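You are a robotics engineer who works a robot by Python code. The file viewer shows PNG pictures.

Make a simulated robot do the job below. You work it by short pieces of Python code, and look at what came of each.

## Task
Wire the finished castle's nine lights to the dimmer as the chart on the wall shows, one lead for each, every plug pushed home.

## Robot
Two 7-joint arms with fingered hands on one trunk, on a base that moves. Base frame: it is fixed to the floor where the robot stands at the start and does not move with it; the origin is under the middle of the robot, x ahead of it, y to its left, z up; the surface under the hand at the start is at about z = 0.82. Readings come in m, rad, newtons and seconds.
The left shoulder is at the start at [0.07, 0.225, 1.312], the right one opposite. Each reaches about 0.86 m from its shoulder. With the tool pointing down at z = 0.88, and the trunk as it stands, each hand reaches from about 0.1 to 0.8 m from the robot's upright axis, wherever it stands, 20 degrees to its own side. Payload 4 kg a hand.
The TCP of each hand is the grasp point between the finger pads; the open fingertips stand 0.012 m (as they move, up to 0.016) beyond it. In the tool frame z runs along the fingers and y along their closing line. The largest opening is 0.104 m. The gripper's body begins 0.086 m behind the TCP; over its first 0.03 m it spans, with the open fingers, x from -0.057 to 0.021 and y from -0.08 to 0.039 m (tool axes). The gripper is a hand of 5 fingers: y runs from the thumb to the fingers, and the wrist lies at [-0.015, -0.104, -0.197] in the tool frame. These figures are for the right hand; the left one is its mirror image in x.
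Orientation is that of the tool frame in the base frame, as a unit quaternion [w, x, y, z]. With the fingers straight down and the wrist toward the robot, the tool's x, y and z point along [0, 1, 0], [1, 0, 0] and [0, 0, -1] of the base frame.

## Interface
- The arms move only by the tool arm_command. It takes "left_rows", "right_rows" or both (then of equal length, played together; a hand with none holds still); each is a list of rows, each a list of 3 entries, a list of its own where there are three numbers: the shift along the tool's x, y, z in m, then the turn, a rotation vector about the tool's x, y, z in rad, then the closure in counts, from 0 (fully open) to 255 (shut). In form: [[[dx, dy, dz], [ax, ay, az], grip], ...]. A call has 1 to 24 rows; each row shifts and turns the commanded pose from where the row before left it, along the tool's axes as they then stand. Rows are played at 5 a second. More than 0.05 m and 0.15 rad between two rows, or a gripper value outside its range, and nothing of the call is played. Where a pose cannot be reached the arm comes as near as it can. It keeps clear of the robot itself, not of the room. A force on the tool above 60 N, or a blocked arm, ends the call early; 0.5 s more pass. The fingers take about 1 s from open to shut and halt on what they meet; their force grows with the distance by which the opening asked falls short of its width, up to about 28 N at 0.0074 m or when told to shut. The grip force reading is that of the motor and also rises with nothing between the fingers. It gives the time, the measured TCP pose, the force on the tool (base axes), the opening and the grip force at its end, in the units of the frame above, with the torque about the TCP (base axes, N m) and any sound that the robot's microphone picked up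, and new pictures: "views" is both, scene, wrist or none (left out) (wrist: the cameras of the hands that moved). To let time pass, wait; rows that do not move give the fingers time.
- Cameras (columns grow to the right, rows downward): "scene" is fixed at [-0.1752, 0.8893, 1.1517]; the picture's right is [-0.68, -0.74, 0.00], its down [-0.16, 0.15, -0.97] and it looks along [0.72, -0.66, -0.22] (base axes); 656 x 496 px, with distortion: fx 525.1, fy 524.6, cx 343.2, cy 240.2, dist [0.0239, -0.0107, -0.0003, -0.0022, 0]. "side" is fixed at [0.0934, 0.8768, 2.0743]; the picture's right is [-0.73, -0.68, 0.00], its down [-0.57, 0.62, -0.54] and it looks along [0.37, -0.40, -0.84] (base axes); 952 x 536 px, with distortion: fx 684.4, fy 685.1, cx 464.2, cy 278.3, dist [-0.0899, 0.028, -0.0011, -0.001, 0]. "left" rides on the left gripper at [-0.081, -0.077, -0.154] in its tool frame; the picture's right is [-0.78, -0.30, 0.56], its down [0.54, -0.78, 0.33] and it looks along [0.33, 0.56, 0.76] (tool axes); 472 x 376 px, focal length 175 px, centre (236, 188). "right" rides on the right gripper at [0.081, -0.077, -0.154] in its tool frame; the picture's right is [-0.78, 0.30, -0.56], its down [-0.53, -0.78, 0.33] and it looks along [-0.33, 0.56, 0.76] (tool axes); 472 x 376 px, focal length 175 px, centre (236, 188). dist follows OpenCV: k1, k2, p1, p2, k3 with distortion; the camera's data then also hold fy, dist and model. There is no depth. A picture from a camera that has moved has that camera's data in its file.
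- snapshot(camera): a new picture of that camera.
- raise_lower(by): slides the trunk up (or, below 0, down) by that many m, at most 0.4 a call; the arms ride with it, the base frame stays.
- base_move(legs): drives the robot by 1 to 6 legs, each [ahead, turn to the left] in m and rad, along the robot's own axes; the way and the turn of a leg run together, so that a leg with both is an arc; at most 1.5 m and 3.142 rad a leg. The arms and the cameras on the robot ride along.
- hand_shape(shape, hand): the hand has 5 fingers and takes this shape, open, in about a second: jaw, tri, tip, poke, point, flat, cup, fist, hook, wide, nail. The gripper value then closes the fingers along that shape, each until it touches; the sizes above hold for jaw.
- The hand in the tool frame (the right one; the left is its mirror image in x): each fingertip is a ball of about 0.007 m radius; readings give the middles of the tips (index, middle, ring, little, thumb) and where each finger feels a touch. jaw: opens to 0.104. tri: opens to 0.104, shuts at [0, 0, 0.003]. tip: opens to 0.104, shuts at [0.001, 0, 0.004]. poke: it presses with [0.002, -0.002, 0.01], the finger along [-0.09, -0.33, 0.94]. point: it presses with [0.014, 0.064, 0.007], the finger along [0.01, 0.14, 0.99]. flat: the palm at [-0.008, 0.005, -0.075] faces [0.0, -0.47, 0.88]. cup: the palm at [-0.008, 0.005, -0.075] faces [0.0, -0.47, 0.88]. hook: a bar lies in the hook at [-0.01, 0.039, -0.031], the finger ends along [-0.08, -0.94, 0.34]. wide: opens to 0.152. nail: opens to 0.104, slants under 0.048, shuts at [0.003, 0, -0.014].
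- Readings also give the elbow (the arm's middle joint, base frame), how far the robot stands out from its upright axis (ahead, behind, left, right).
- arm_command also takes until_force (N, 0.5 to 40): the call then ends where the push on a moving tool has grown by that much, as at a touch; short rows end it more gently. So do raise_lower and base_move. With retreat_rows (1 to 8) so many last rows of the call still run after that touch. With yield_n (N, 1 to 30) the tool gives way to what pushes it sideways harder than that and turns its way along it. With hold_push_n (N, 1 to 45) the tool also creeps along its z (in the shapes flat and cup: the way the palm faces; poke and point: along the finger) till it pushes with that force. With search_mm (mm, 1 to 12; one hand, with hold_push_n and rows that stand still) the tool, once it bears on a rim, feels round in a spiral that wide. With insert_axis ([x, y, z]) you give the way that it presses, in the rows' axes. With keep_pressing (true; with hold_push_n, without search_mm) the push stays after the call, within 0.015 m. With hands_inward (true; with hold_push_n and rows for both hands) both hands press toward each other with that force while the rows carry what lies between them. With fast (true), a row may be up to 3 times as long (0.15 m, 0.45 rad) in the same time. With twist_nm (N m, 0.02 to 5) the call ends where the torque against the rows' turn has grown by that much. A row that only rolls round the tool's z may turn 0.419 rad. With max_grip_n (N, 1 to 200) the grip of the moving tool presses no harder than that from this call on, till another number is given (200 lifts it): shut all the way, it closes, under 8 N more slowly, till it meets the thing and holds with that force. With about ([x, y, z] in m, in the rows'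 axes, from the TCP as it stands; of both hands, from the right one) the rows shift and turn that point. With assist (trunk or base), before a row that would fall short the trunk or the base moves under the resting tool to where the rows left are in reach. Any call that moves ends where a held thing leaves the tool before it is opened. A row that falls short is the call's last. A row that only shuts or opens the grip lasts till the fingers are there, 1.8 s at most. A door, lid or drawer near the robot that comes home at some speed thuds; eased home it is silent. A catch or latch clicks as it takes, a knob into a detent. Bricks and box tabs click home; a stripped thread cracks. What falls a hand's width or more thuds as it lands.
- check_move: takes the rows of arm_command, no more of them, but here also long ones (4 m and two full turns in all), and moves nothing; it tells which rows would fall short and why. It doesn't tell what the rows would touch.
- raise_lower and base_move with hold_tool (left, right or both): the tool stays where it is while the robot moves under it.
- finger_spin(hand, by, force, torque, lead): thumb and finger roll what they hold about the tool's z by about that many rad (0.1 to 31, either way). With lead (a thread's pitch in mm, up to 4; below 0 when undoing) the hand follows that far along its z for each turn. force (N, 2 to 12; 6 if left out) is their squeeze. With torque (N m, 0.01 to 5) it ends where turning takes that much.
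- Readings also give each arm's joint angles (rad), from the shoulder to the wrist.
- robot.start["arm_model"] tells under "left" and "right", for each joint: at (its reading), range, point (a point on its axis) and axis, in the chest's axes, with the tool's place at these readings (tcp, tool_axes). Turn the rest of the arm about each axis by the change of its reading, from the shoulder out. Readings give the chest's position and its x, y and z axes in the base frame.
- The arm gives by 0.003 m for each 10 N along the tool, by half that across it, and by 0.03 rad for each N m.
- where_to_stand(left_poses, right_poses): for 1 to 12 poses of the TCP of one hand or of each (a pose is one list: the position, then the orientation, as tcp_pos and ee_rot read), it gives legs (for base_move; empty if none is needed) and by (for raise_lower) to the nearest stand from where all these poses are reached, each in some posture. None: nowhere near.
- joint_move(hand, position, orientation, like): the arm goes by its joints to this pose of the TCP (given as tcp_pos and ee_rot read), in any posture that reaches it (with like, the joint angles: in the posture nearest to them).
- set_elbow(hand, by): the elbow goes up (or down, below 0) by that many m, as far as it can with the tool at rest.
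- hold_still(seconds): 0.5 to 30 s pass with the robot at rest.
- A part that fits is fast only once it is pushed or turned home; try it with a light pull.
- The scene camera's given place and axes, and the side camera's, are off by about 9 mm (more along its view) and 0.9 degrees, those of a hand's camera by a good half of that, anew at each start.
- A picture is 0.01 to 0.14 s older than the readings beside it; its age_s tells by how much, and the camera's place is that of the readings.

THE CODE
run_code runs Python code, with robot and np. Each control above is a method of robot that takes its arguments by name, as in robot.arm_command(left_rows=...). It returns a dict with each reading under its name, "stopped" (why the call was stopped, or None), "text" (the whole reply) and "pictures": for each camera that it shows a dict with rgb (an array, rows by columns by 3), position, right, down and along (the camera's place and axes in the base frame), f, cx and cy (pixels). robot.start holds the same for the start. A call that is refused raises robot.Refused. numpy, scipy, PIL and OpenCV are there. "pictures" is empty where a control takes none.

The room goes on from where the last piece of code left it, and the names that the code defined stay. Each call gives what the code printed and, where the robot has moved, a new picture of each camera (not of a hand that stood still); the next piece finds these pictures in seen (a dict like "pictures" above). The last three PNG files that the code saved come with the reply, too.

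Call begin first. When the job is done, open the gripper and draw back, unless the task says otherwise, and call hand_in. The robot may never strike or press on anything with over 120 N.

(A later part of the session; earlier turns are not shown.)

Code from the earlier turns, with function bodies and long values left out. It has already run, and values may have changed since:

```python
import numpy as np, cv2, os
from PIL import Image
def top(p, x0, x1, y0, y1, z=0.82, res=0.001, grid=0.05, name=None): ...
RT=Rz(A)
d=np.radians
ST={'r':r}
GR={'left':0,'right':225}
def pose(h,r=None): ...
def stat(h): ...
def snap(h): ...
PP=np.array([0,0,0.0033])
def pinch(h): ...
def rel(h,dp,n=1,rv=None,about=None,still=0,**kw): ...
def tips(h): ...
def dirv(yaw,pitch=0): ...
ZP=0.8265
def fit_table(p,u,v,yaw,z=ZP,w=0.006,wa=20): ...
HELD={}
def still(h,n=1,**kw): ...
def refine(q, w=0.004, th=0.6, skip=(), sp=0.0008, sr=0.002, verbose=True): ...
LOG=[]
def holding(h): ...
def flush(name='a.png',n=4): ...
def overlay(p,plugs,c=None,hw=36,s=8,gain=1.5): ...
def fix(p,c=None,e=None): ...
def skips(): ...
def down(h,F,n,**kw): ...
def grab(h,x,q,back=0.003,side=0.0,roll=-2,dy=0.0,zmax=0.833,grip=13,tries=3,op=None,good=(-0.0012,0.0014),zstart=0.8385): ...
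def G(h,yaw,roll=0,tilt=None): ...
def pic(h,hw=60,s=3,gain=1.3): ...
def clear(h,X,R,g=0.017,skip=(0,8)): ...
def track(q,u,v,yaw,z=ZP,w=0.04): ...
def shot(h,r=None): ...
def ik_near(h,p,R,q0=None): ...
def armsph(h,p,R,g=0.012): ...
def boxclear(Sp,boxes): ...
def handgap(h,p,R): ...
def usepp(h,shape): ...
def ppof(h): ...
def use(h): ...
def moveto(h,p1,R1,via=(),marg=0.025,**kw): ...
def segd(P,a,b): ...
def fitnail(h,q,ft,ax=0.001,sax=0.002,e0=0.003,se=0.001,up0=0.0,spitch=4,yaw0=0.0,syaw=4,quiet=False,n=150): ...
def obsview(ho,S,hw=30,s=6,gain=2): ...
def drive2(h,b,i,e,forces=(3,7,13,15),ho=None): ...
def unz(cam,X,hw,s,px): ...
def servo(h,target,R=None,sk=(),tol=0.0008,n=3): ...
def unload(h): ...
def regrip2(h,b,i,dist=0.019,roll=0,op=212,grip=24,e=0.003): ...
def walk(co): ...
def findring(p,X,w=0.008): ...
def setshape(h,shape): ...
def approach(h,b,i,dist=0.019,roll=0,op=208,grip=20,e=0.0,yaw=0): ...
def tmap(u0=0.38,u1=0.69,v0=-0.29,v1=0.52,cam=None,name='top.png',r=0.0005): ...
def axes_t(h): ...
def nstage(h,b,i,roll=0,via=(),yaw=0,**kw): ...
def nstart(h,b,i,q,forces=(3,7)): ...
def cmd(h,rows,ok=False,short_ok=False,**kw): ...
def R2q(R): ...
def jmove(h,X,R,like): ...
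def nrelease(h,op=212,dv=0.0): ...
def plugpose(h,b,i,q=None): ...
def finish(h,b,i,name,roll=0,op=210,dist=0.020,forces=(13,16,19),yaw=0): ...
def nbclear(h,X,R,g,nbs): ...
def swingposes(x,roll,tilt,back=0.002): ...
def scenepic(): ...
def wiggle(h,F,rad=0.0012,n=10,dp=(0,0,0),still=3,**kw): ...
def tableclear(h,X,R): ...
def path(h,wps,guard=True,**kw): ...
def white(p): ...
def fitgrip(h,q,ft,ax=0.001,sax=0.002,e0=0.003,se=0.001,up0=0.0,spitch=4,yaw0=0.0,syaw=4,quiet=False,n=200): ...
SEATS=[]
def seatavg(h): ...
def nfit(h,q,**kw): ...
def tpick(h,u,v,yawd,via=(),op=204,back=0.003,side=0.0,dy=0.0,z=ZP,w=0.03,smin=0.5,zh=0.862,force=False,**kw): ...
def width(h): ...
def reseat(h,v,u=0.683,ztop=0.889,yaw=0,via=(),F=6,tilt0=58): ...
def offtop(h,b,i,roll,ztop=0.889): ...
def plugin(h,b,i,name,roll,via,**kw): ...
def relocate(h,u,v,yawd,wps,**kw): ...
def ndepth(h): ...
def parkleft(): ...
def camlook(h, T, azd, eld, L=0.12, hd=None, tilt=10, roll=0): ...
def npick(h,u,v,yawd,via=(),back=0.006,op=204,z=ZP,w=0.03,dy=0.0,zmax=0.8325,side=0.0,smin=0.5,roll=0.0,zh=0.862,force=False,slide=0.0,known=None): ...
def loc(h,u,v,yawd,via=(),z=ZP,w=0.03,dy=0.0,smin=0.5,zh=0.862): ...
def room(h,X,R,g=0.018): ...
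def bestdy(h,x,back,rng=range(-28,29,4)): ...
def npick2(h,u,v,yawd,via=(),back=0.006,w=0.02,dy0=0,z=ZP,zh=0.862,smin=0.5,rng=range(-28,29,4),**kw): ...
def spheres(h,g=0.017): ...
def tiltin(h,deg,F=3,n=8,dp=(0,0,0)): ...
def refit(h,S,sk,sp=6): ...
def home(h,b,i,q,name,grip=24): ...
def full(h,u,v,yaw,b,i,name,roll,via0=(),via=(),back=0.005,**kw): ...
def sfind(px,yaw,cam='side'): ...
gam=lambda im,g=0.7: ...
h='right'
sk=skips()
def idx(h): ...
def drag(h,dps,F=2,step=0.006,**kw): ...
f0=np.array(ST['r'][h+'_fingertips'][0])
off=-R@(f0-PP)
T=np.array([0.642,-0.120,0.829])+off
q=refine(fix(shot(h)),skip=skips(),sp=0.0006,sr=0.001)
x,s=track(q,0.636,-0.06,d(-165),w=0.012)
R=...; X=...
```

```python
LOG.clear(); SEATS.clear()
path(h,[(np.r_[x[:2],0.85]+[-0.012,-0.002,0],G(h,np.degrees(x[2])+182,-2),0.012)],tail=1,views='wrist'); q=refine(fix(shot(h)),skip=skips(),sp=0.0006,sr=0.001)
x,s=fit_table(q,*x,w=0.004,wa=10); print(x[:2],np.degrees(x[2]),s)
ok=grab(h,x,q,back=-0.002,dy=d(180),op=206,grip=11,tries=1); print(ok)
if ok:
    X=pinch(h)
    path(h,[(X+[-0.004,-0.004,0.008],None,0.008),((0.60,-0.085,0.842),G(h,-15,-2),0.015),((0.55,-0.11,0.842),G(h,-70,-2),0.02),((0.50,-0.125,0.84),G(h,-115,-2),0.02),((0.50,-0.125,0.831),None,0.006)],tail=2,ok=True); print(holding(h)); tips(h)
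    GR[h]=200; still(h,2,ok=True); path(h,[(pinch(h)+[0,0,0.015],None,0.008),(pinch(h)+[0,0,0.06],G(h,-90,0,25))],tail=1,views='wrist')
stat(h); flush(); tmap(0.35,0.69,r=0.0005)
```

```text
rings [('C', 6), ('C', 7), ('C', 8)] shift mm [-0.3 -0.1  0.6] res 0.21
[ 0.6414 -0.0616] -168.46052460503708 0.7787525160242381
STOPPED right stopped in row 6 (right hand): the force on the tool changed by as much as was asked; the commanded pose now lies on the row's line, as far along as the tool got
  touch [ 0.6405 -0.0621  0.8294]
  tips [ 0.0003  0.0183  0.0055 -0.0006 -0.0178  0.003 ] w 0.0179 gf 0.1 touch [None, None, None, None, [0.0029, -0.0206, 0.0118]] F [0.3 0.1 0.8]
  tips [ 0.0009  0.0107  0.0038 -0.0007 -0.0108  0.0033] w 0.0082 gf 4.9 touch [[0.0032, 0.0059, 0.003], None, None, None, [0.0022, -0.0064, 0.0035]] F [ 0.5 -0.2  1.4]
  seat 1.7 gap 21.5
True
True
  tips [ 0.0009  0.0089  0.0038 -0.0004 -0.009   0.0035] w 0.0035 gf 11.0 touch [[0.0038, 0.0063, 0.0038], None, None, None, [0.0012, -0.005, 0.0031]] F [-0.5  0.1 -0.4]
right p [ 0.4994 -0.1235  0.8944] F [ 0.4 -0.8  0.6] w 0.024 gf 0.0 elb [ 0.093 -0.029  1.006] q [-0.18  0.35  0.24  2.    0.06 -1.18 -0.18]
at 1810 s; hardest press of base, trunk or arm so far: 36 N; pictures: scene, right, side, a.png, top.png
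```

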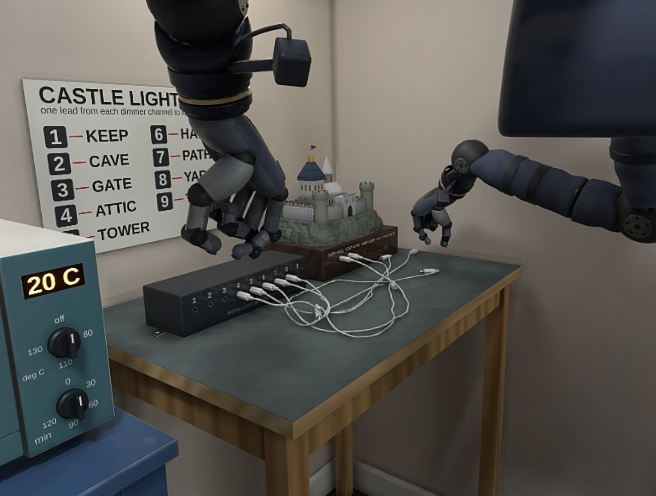

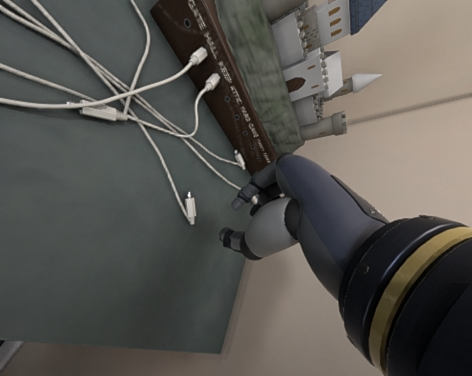

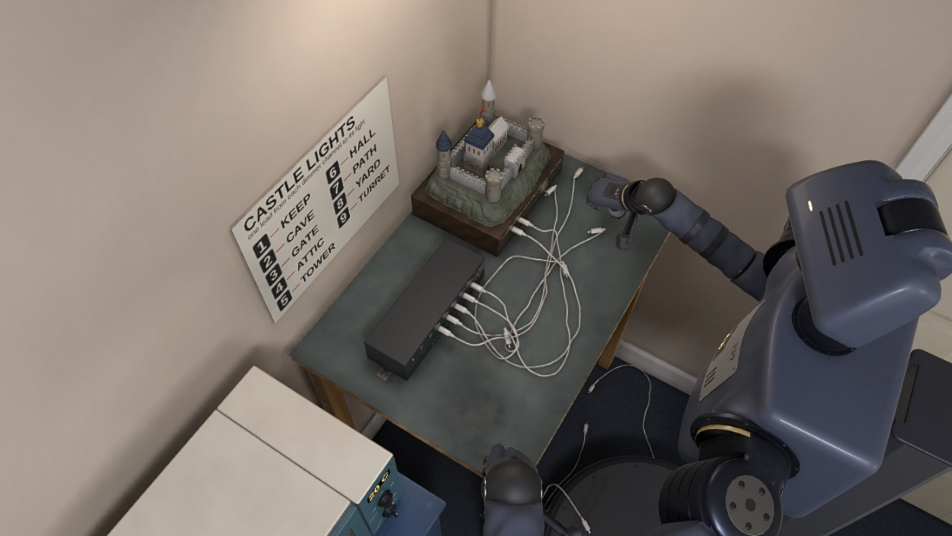

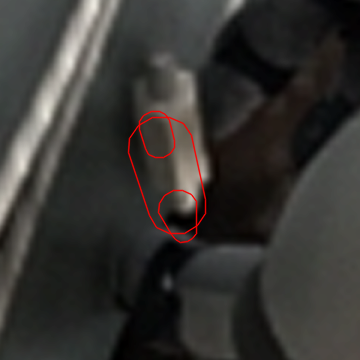

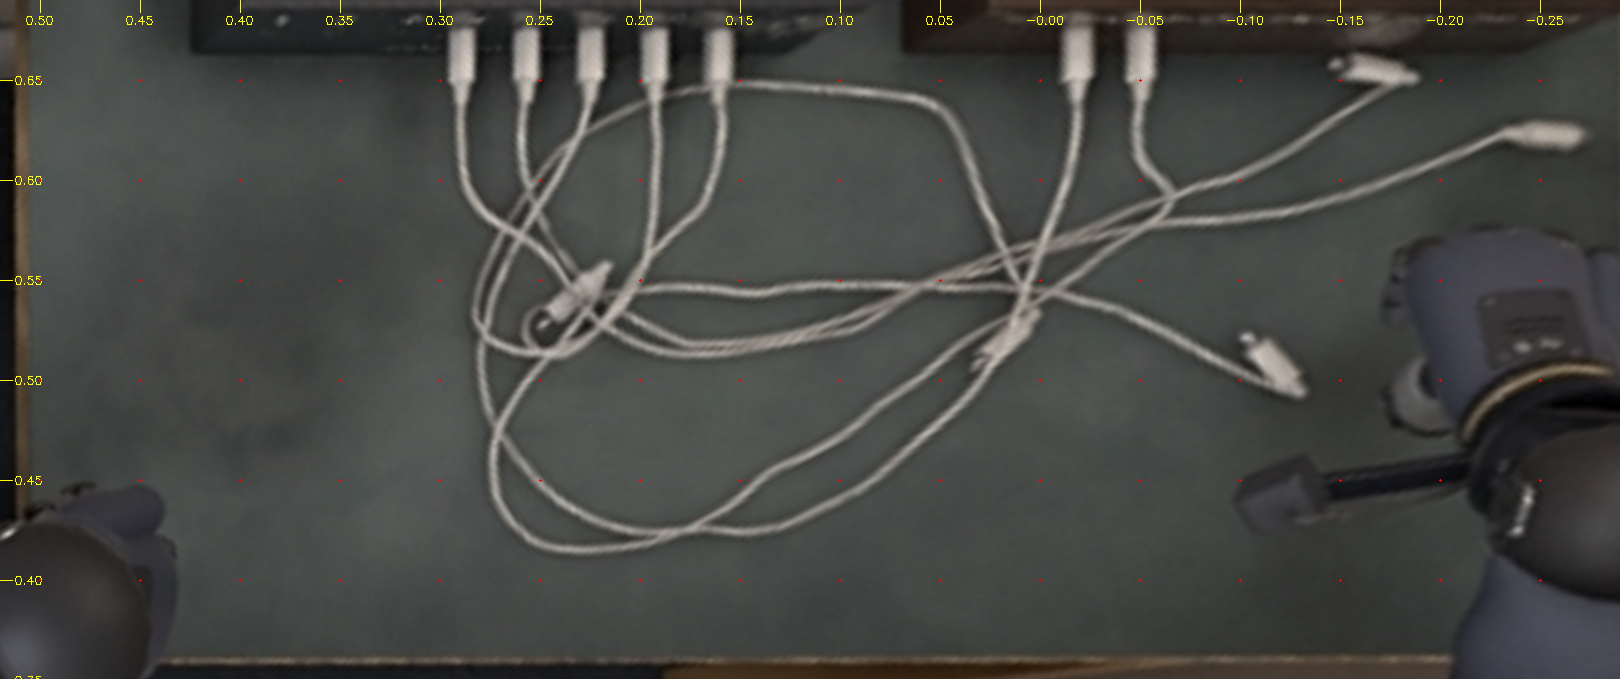

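```python
h='right'; use(h); LOG.clear(); TILT=d(36)
path(h,[((0.55,-0.12,0.915),G(h,-50,5,35))],tail=0); setshape(h,'nail'); GR[h]=215; still(h,3,ok=True); tips(h)
R=G(h,-22,10,50); f0=np.array(ST['r'][h+'_fingertips'][0]); off=-R@(f0-PP); T=np.array([0.642,-0.128,0.829])+off
print(clear(h,T,R,0.016),nbclear(h,T,R,0.016,[('C',3)]), 'thumb',T+R@(np.array(ST['r'][h+'_fingertips'][4])-PP))
path(h,[(T+[-0.02,0,0.04],R,0.02),(T+[0,0,0.009],R,0.008)],tail=1)
rel(h,(0,0,-0.014),n=5,until_force=2,ok=True); print(idx(h)); tips(h)
drag(h,[(-0.03,-0.002),(-0.062,-0.01)],views='wrist',step=0.006); print(idx(h)); pic(h,70,3)
path(h,[(pinch(h)+[0,0,0.012],None,0.008),(pinch(h)+[0.01,-0.01,0.04],G(h,-25,0,30),0.015)],tail=1,views='wrist')
q=fix(shot(h)); top(q,0.48,0.69,-0.29,-0.02,z=0.826,res=0.0003,grid=0.02,name='b.png'); flush()
```

```text
tips [ 0.0029  0.016  -0.0144  0.002  -0.0164 -0.0146] w 0.0172 gf 0.0 touch None F [ 0.5 -0.5 -1.1]
(-0.0029, 'castle', 7) [np.float64(57.7)] thumb [ 0.6305 -0.1576  0.8354]
STOPPED right stopped in row 3 (right hand): the force on the tool changed by as much as was asked; the commanded pose now lies on the row's line, as far along as the tool got
[ 0.6431 -0.1257  0.8352]
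  tips [ 0.0029  0.016  -0.0144  0.002  -0.0164 -0.0146] w 0.0172 gf 0.0 touch [None, None, [-0.0356, 0.0282, -0.029], None, None] F [-1.  1.  0.]
[ 0.5535 -0.1387  0.8298]
at 1833 s; hardest press of base, trunk or arm so far: 36 N; pictures: scene, right, side, b.png, a.png
```

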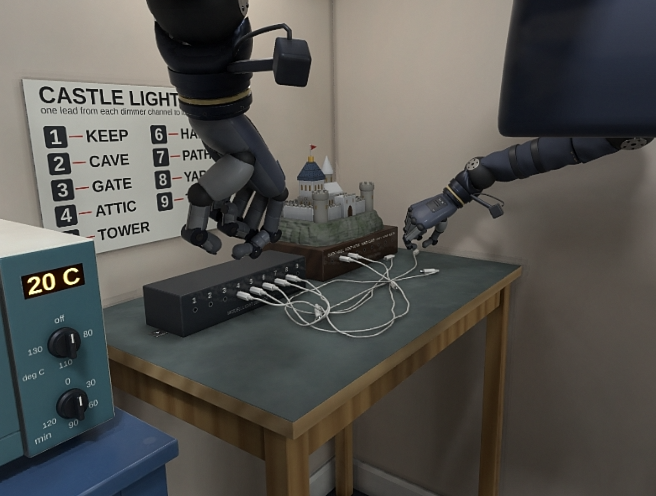

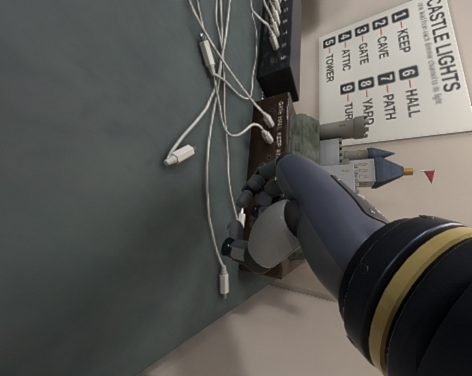

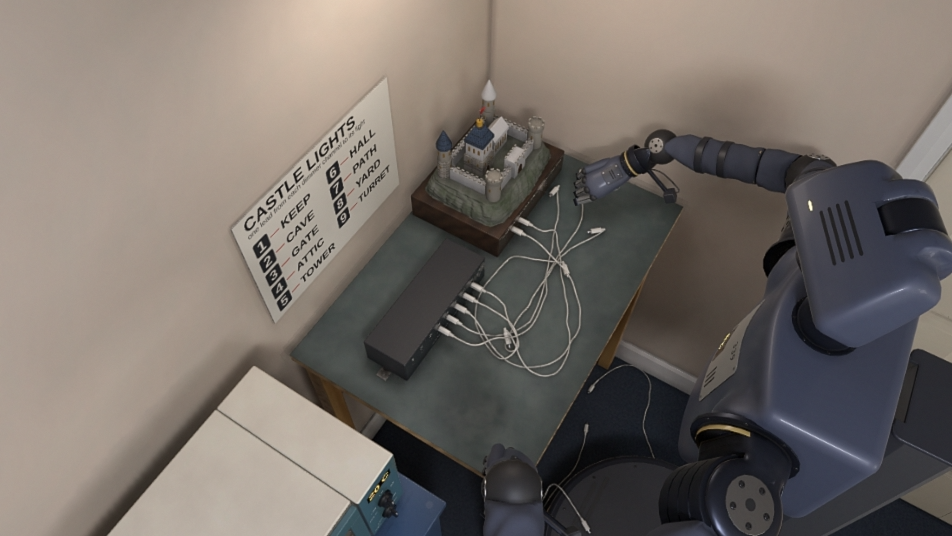

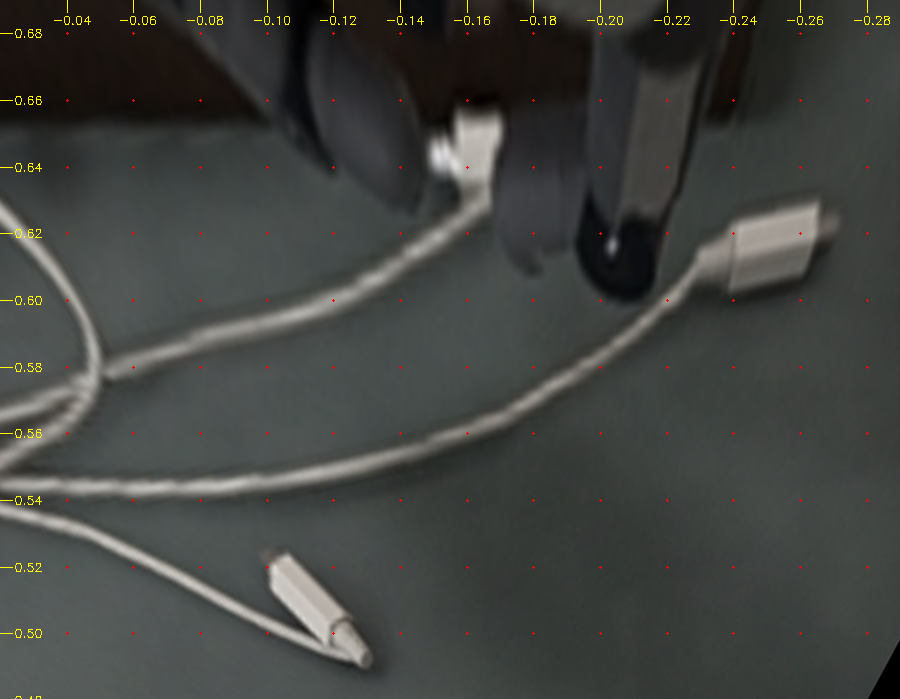

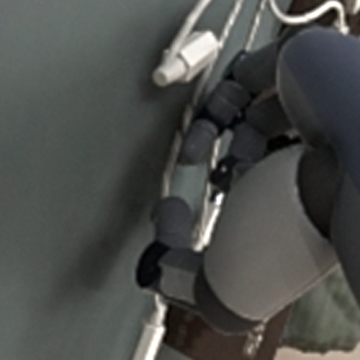

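```python
LOG.clear()
R=G(h,-15,12,50); f0=np.array(ST['r'][h+'_fingertips'][0]); off=-R@(f0-PP); T=np.array([0.630,-0.122,0.829])+off
print(clear(h,T,R,0.016),nbclear(h,T,R,0.016,[('C',3)]))
path(h,[(T+[-0.01,0,0.03],R,0.02),(T+[0,0,0.008],R,0.008)],tail=1)
rel(h,(0,0,-0.014),n=5,until_force=2,ok=True); print(idx(h)); tips(h)
drag(h,[(-0.03,-0.002),(-0.055,-0.014)],views='wrist',step=0.005,F=2.5); print(idx(h)); pic(h,70,3)
path(h,[(pinch(h)+[0,0,0.012],None,0.008),(pinch(h)+[0.0,0.0,0.045],G(h,-25,0,30),0.015)],tail=1,views='wrist')
q=fix(shot(h)); top(q,0.48,0.69,-0.29,-0.02,z=0.826,res=0.0003,grid=0.02,name='b.png'); flush()
```

```text
(0.0118, 'castle', 7) [np.float64(54.7)]
STOPPED right stopped in row 5 (right hand): the force on the tool changed by as much as was asked; the commanded pose now lies on the row's line, as far along as the tool got
[ 0.6277 -0.1173  0.8272]
  tips [ 0.0036  0.0167 -0.0142  0.002  -0.0164 -0.0146] w 0.0164 gf 0.1 touch [[0.0021, 0.0336, -0.0192], None, None, None, None] F [ 1.2 -0.8  0.5]
[ 0.5413 -0.1338  0.8275]
at 1849 s; hardest press of base, trunk or arm so far: 36 N; pictures: scene, right, side, b.png, a.png
```

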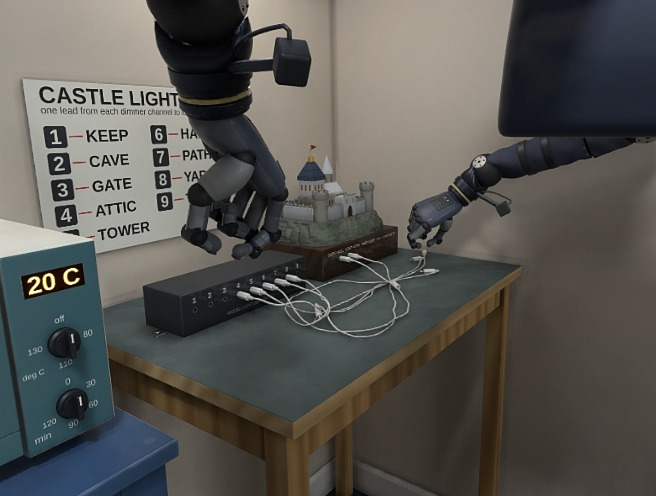

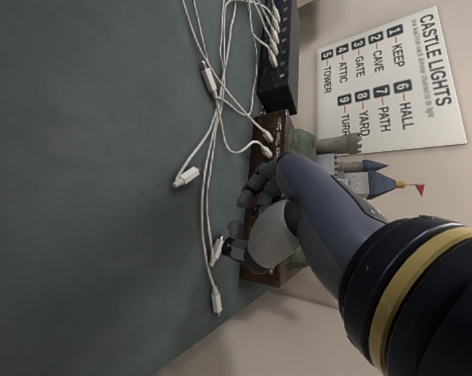

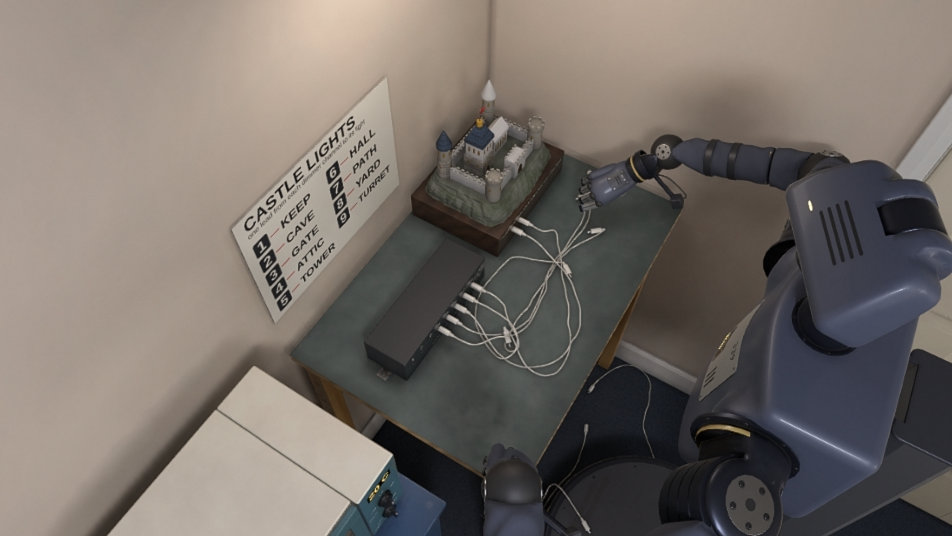

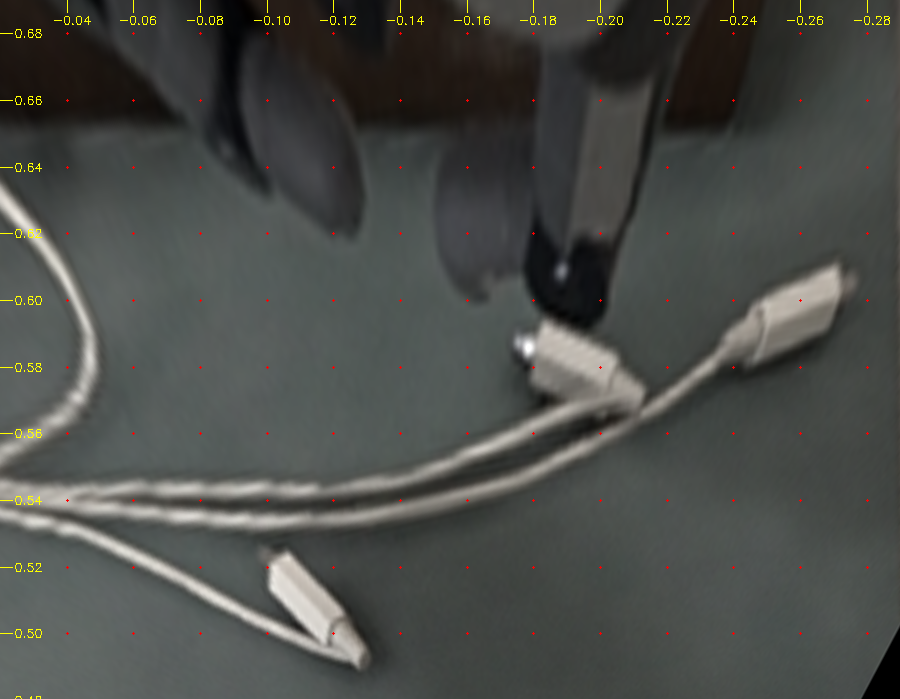

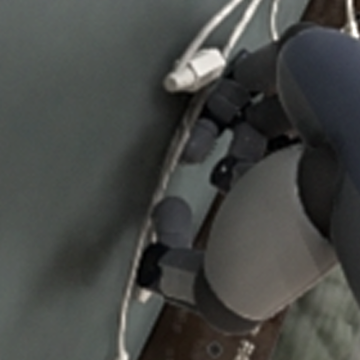

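```python
h='right'; use(h); GR[h]=204
path(h,[((0.50,-0.07,0.93),G(h,-35,0,30)),((0.46,0.0,1.02),G(h,-45,0,30))],tail=1); stat(h)
def bmove(legs,**kw):
    r=robot.base_move(legs=legs,**kw); ST['r']=r; b=r['robot x, y, heading']; bt=RT.T@np.array([b[0],b[1],0]); print('base',np.round(bt[:2],3),'hd %.1f'%(np.degrees(b[2])-10.9),r['stopped'],r.get('heard'),r['stands out']); return r
def trunk(by,**kw):
    r=robot.raise_lower(by=by,**kw); ST['r']=r; print('chest z',r['chest position'][2],r['stopped'],r.get('heard')); return r
bmove([[0,-0.12],[-0.33,0]]); stat('left'); stat('right')
ql=fix(snap('left')); qr=fix(snap('right'))
Image.fromarray(gam(np.hstack([top(c,-0.4,0.6,-0.4,0.8,z=0.004,res=0.0015,grid=0.1) for c in (ql,qr)]))).save('b.png')
```

```text
right p [ 0.4655 -0.008   1.0086] F [0.3 0.6 0. ] w 0.0196 gf 0.2 elb [ 0.076 -0.199  1.152] q [-0.46  1.02  0.14  2.44  0.57 -1.   -0.2 ]
base [-0.284  0.345] hd -6.0 None None [0.44, 0.27, 0.621, 0.59]
left p [0.0609 0.5821 1.0257] F [-0.4  0.2  0.2] w 0.0182 gf 0.1 elb [-0.112  0.886  1.316] q [ 1.92  1.49 -2.26  2.51  1.3  -0.98 -0.67]
right p [ 0.0822 -0.0184  1.0076] F [0.4 0.2 0.3] w 0.0196 gf 0.1 elb [-0.327 -0.162  1.156] q [-0.46  1.03  0.14  2.43  0.57 -1.   -0.2 ]
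at 1862 s; hardest press of base, trunk or arm so far: 36 N; pictures: scene, right, left, side, b.png
```

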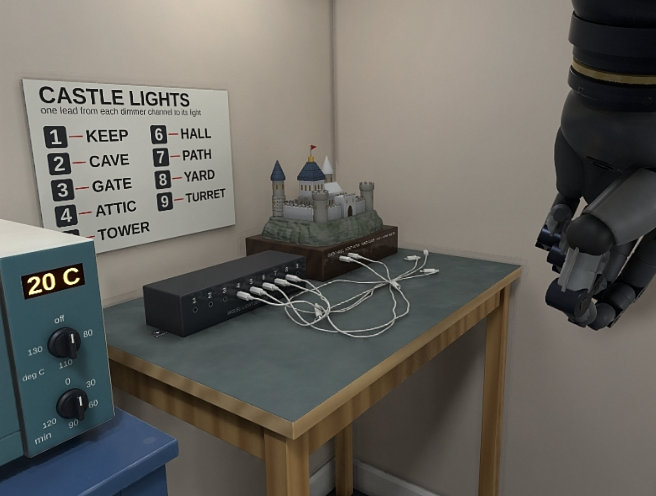

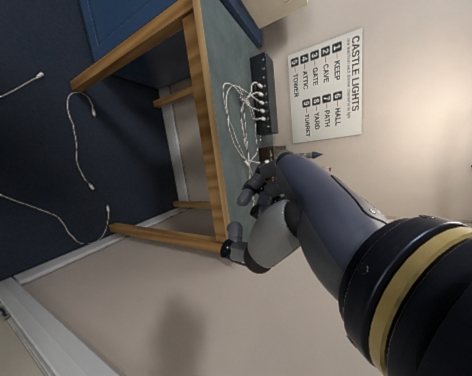

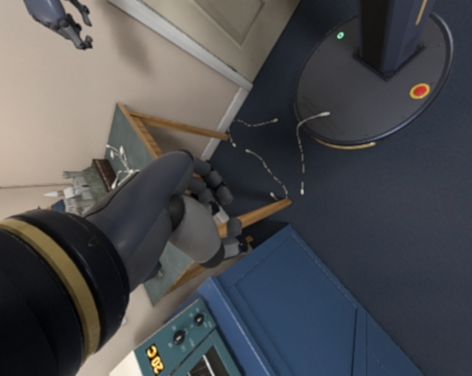

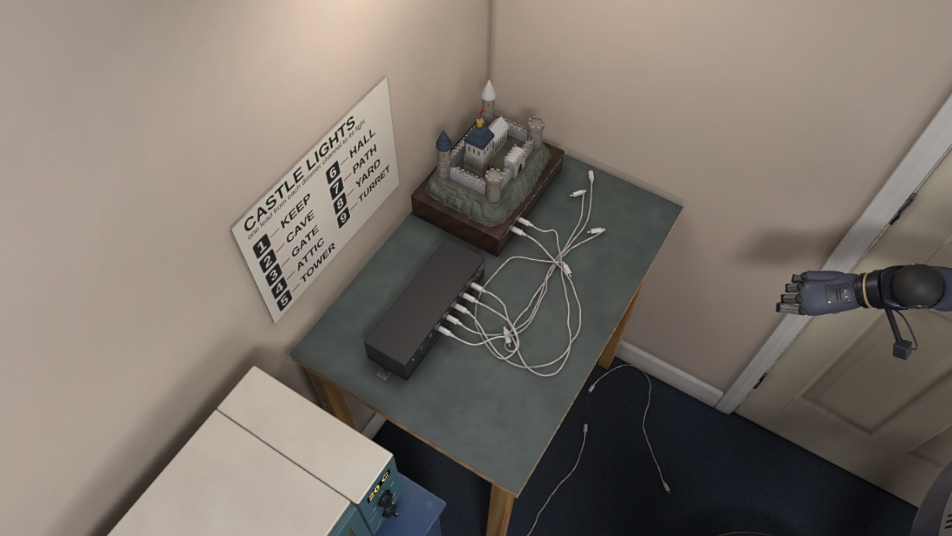

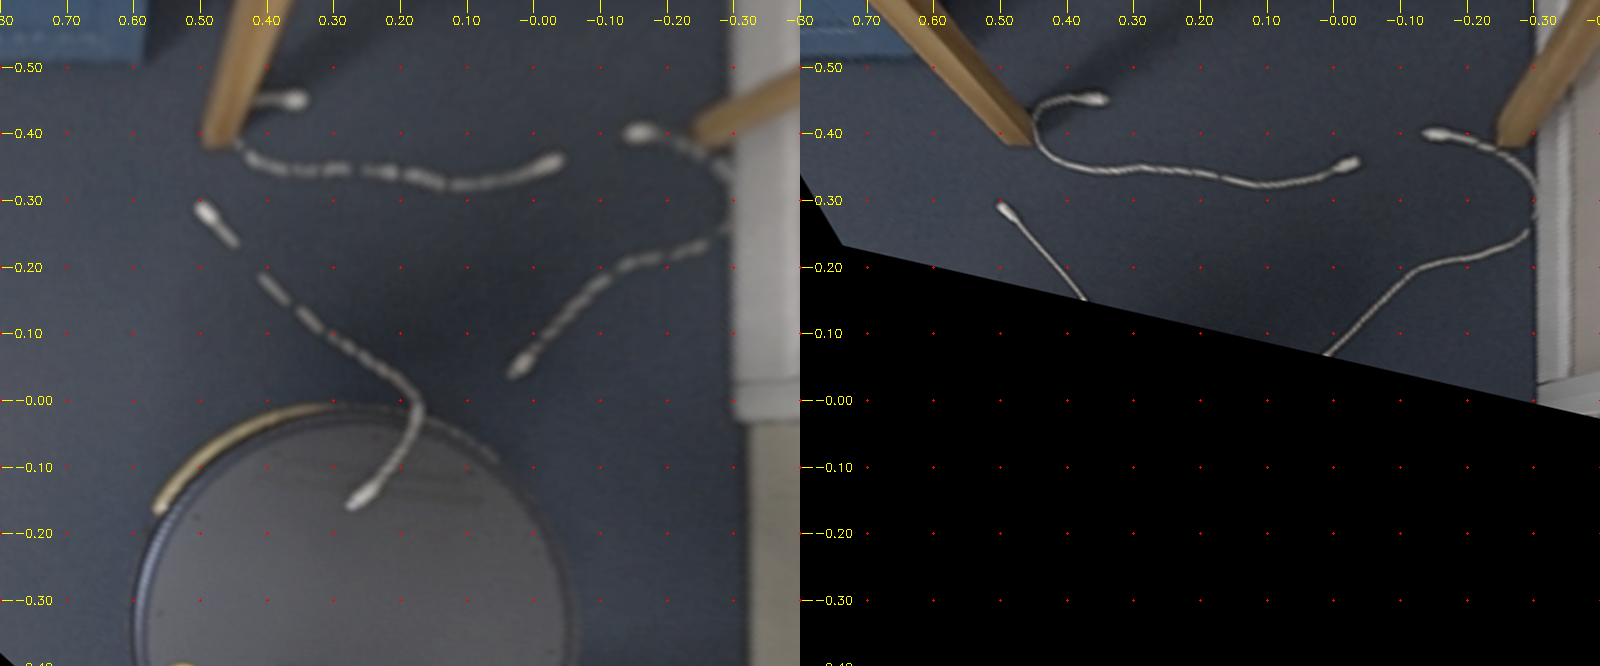

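```python
trunk(-0.38); trunk(-0.38); stat('left'); stat('right')
ql=fix(snap('left')); qr=fix(snap('right'))
Image.fromarray(gam(np.hstack([top(c,-0.1,0.6,-0.35,0.7,z=0.004,res=0.0012,grid=0.1) for c in (ql,qr)]))).save('b.png')
for h,X,R in (('right',(0.355,-0.025,0.008),G('right',-72,-3,36)),('left',(0.283,0.49,0.008),G('left',42,-3,36)),('left',(0.05,0.02,0.008),G('left',140,-3,36)),('right',(0.05,0.02,0.008),G('right',-40,-3,36))):
    use(h); p=np.array(X)-R@PP; qq,err,pts=ik_near(h,p,R); print(h,np.round(qq,2),round(err,4),np.round(pts[3],2))
```

```text
chest z 0.9347 None None
chest z 0.5559 None None
left p [0.0602 0.5821 0.2656] F [ 0.8 -0.2 -0.4] w 0.0182 gf 0.0 elb [-0.11   0.885  0.558] q [ 1.9   1.49 -2.24  2.51  1.29 -0.98 -0.67]
right p [ 0.0831 -0.0191  0.249 ] F [ 0.8 -0.2 -0.5] w 0.0196 gf 0.1 elb [-0.328 -0.16   0.393] q [-0.45  1.02  0.14  2.43  0.57 -1.   -0.2 ]
right [ 0.53  0.18 -0.33  0.74 -0.29 -0.41 -0.07] 0.0001 [-0.07  0.04  0.28]
left [ 0.78  0.63 -1.7   1.39 -0.32 -0.72  1.  ] 0.0002 [0.02 0.72 0.36]
left [ 0.7  -0.35 -1.57  0.96  0.59 -1.64  2.2 ] 0.1724 [-0.01  0.41  0.33]
right [-0.44  0.69 -0.31  1.76  0.23 -0.21 -0.56] 0.0 [-0.35 -0.08  0.31]
at 1879 s; hardest press of base, trunk or arm so far: 36 N; pictures: scene, right, left, side, b.png
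```

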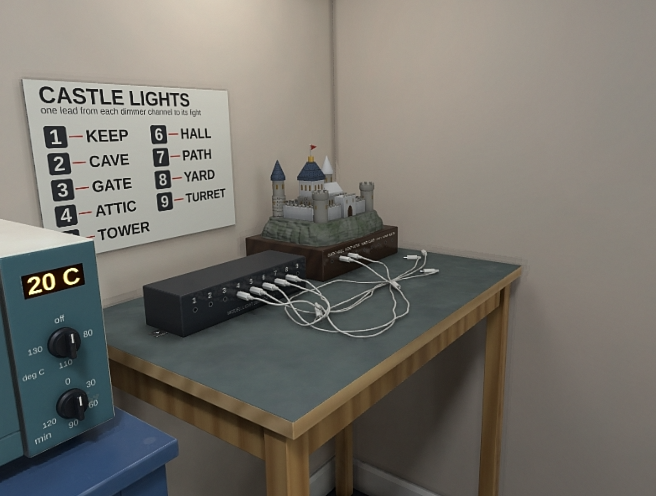

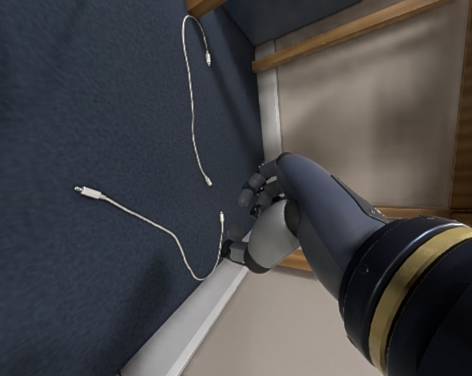

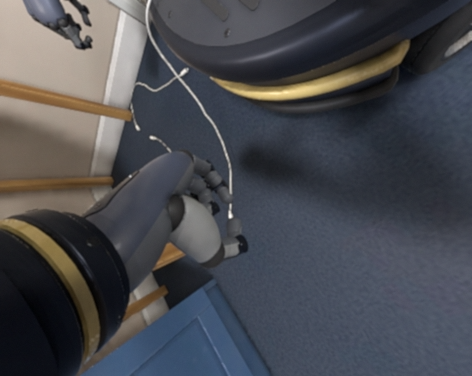

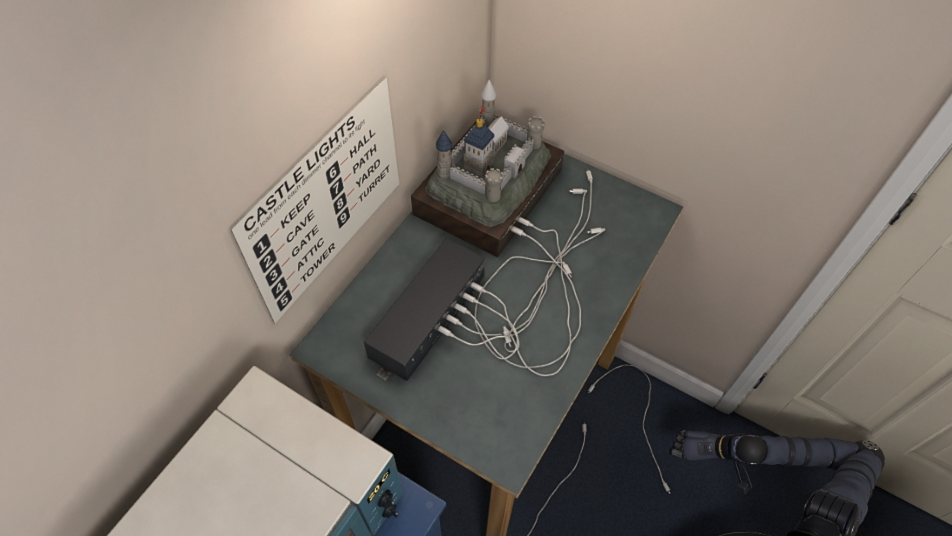

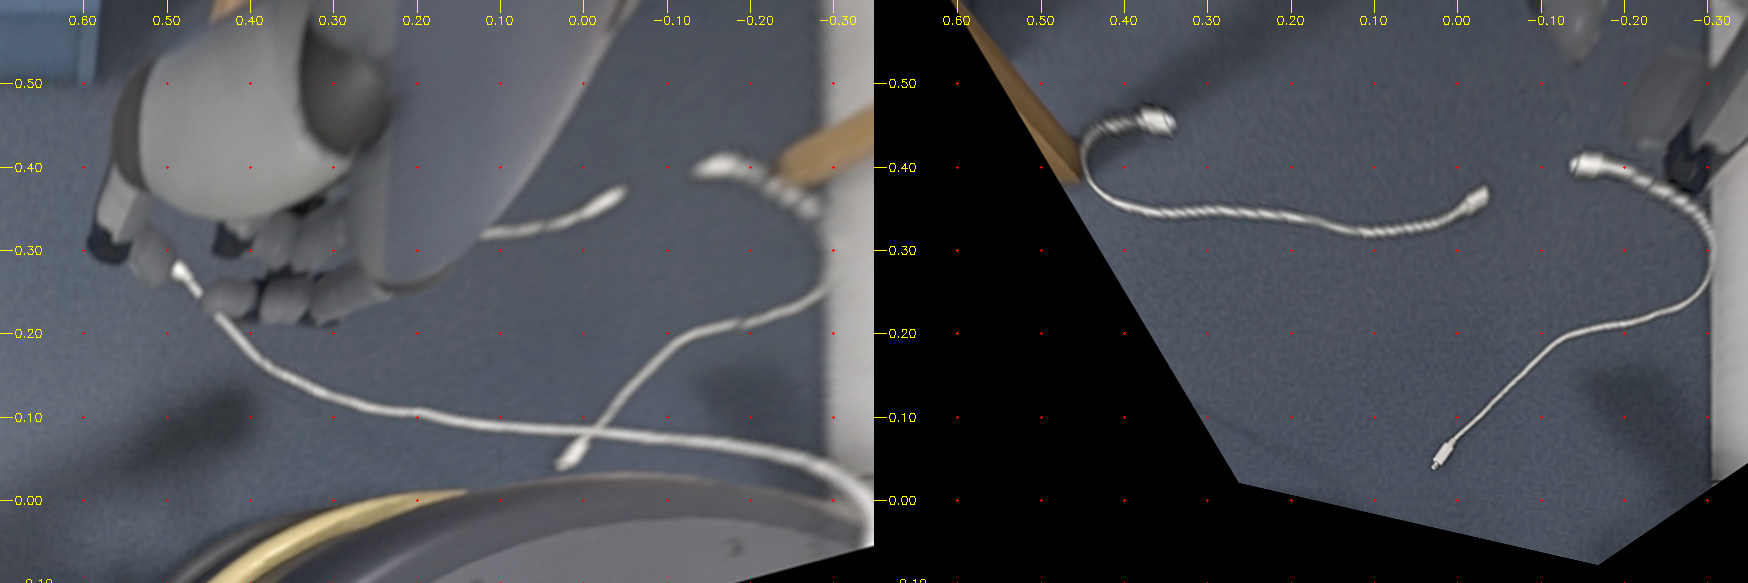

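```python
def fpick(h,u,v,yawd,via=(),back=0.005,op=205,w=0.04,dy=0.0,roll=-3):
    use(h); GR[h]=op; x=np.array([u,v,d(yawd)]); z=0.0055
    for k,zz in enumerate((0.06,0.03,0.028,0.028)):
        path(h,list(via)+[(np.r_[x[:2],zz]-dirv(x[2])*0.005,G(h,np.degrees(x[2])+dy,0,32))],tail=1,views='wrist'); via=()
        q=fix(shot(h)); x2,s=track(q,*x,z=z,w=w) if k==0 else fit_table(q,*x,z=z,w=0.006,wa=12)
        print('t',ST['r']['clock'],'at',x2[:2],round(np.degrees(x2[2]),1),round(s,2))
        if s<0.5: LOG.append(overlay(q,[(np.r_[x2[:2],z],dirv(x2[2]))],hw=45,s=4)); print('NOT FOUND'); return False
        mv=np.linalg.norm(x2[:2]-x[:2]); x=x2
        if k>0 and mv<0.004: break
    LOG.append(overlay(q,[(np.r_[x[:2],z],dirv(x[2]))],hw=45,s=4)); ST['x']=x
    R=G(h,np.degrees(x[2])+dy,roll); X=np.r_[x[:2],0]-dirv(x[2])*back
    path(h,[(X+[0,0,0.018],R,0.006)],start=(q['tp'],q['tR']))
    path(h,[(X+[0,0,-0.002],R,0.003)],until_force=3,ok=True); down(h,3,3,views='wrist'); print('  touch',pinch(h)); tips(h); pic(h,30,6,1.5)
    for k in range(3):
        GR[h]=255; down(h,3,5,max_grip_n=6); tips(h); print('  z %.4f depth'%pinch(h)[2],ndepth(h))
        if holding(h) and width(h)>0.0055 and ndepth(h)<0.0058: break
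        if k==2: print('POOR GRIP'); return False
        GR[h]=op+8; down(h,4,4)
    rel(h,(0,0,0.012),n=2,still=2,ok=True,max_grip_n=12,views='wrist'); tips(h); pic(h,30,6,1.5)
    a0,dn=axes_t(h); HELD[h]=(PP+a0*back+dn*0.003,a0); ST['ax']=back; ST['yaw0']=0
    return holding(h)
h='left'; TILT=d(37); LOG.clear()
print(fpick(h,0.28,0.487,42,via=[((0.2,0.53,0.15),G(h,25,5,28))])); stat(h); flush()
```

```text
t 1887.2 at [0.2773 0.4941] 58.6 0.89
t 1889.3 at [0.2755 0.4959] 59.3 0.88
STOPPED left stopped in row 5 (left hand): the force on the tool changed by as much as was asked; the commanded pose now lies on the row's line, as far along as the tool got
  touch [0.2753 0.4923 0.0083]
  tips [-0.0028  0.017  -0.0141 -0.0021 -0.0185 -0.0154] w 0.0204 gf 0.1 touch [None, None, None, None, [-0.007, -0.0151, -0.0071]] F [-0.3 -0.3  4. ]
  tips [-0.0037  0.01   -0.0143 -0.0016 -0.0123 -0.0161] w 0.0084 gf 5.8 touch [[-0.0049, 0.0052, -0.0105], None, None, None, [-0.0015, -0.0081, -0.0102]] F [-1.2  0.6  4.5]
  z 0.0081 depth 0.004849999999999999
  tips [-0.0029  0.0089 -0.0136 -0.0028 -0.0138 -0.0151] w 0.0061 gf 5.1 touch [[-0.002, 0.0039, -0.0099], None, None, None, [-0.0007, -0.0076, -0.0099]] F [-1.1  0.  -0.2]
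True
left p [0.2812 0.501  0.0087] F [-1.1  0.  -0.2] w 0.0061 gf 5.1 elb [0.024 0.702 0.344] q [ 0.77  0.57 -1.67  1.43 -0.2  -1.06  1.07]
at 1899 s; hardest press of base, trunk or arm so far: 36 N; pictures: scene, left, side, a.png
```

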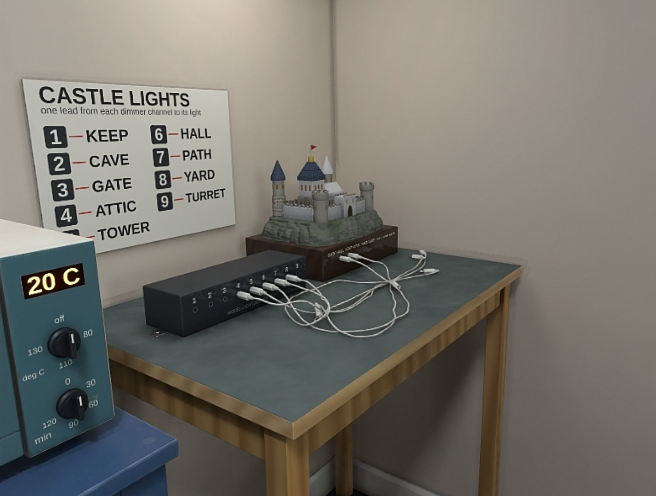

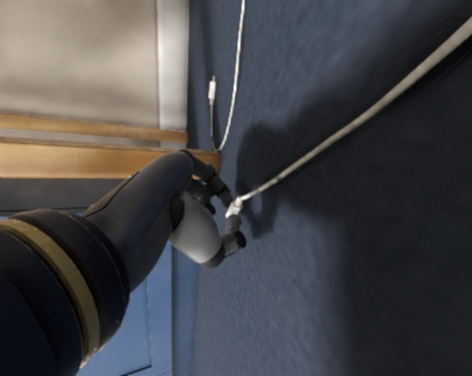

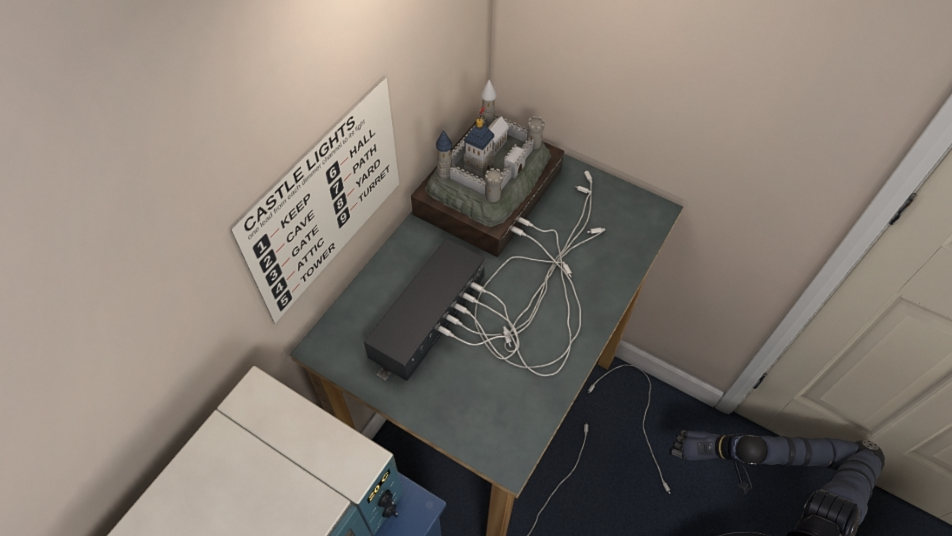

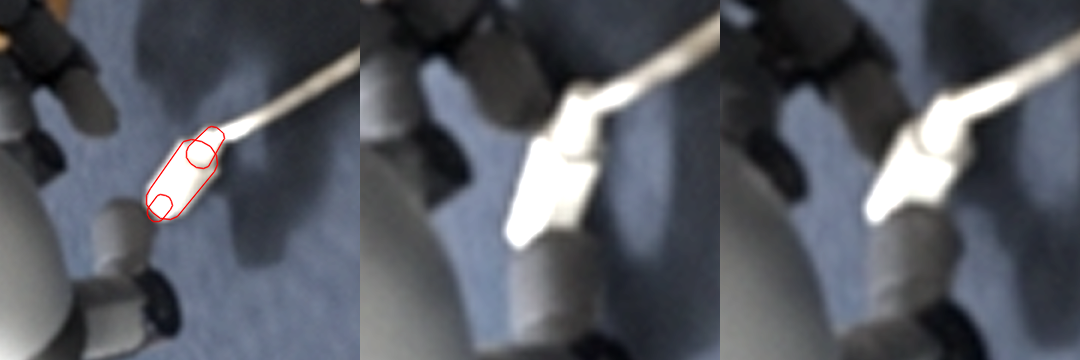

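```python
h='left'; use(h); path(h,[((0.22,0.46,0.08),G(h,35,-3),0.025)],tail=0); tips(h)
h='right'; TILT=d(42); LOG.clear()
print(fpick(h,0.358,-0.022,-60,via=[((0.26,-0.02,0.14),G(h,-55,0,30))])); stat(h); tips('left'); flush()
```

```text
tips [-0.0029  0.0089 -0.0136 -0.0008 -0.0129 -0.0148] w 0.0061 gf 5.5 touch [[-0.0012, 0.0044, -0.0086], None, None, None, [-0.001, -0.0081, -0.011]] F [ 0.5 -0.1 -0.8]
t 1908.5 at [ 0.3514 -0.0245] -71.6 0.95
t 1910.4 at [ 0.3505 -0.0256] -72.2 0.95
STOPPED right stopped in row 6 (right hand): the force on the tool changed by as much as was asked; the commanded pose now lies on the row's line, as far along as the tool got
  touch [ 0.3489 -0.0202  0.0093]
  tips [ 0.0029  0.0168 -0.0129  0.0039 -0.0191 -0.0146] w 0.0198 gf 0.0 touch [None, None, None, None, [0.0079, -0.0144, -0.0083]] F [-0.7 -1.   1.9]
  tips [ 0.0028  0.01   -0.0138  0.0021 -0.0128 -0.0163] w 0.0079 gf 6.1 touch [[0.0025, 0.004, -0.0113], None, None, None, [0.0034, -0.0084, -0.0099]] F [-0.9 -0.3  3.4]
  z 0.0071 depth 0.004449999999999999
  tips [ 0.0038  0.0092 -0.0135  0.0023 -0.0127 -0.015 ] w 0.0056 gf 5.7 touch [[0.0034, 0.0028, -0.012], None, None, None, [0.0015, -0.0076, -0.0122]] F [ 0.6  0.1 -0.1]
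True
right p [ 0.3527 -0.0328  0.011 ] F [ 0.6  0.1 -0.1] w 0.0056 gf 5.7 elb [-0.082  0.052  0.271] q [ 0.47  0.16 -0.3   0.85 -0.52 -0.47  0.04]
  tips [-0.0029  0.0089 -0.0136 -0.0023 -0.0132 -0.0149] w 0.0062 gf 5.8 touch [[-0.0017, 0.004, -0.0107], None, None, None, [-0.0005, -0.0088, -0.0107]] F [-0.3 -0.6  0.2]
at 1921 s; hardest press of base, trunk or arm so far: 36 N; pictures: scene, right, left, side, a.png
```

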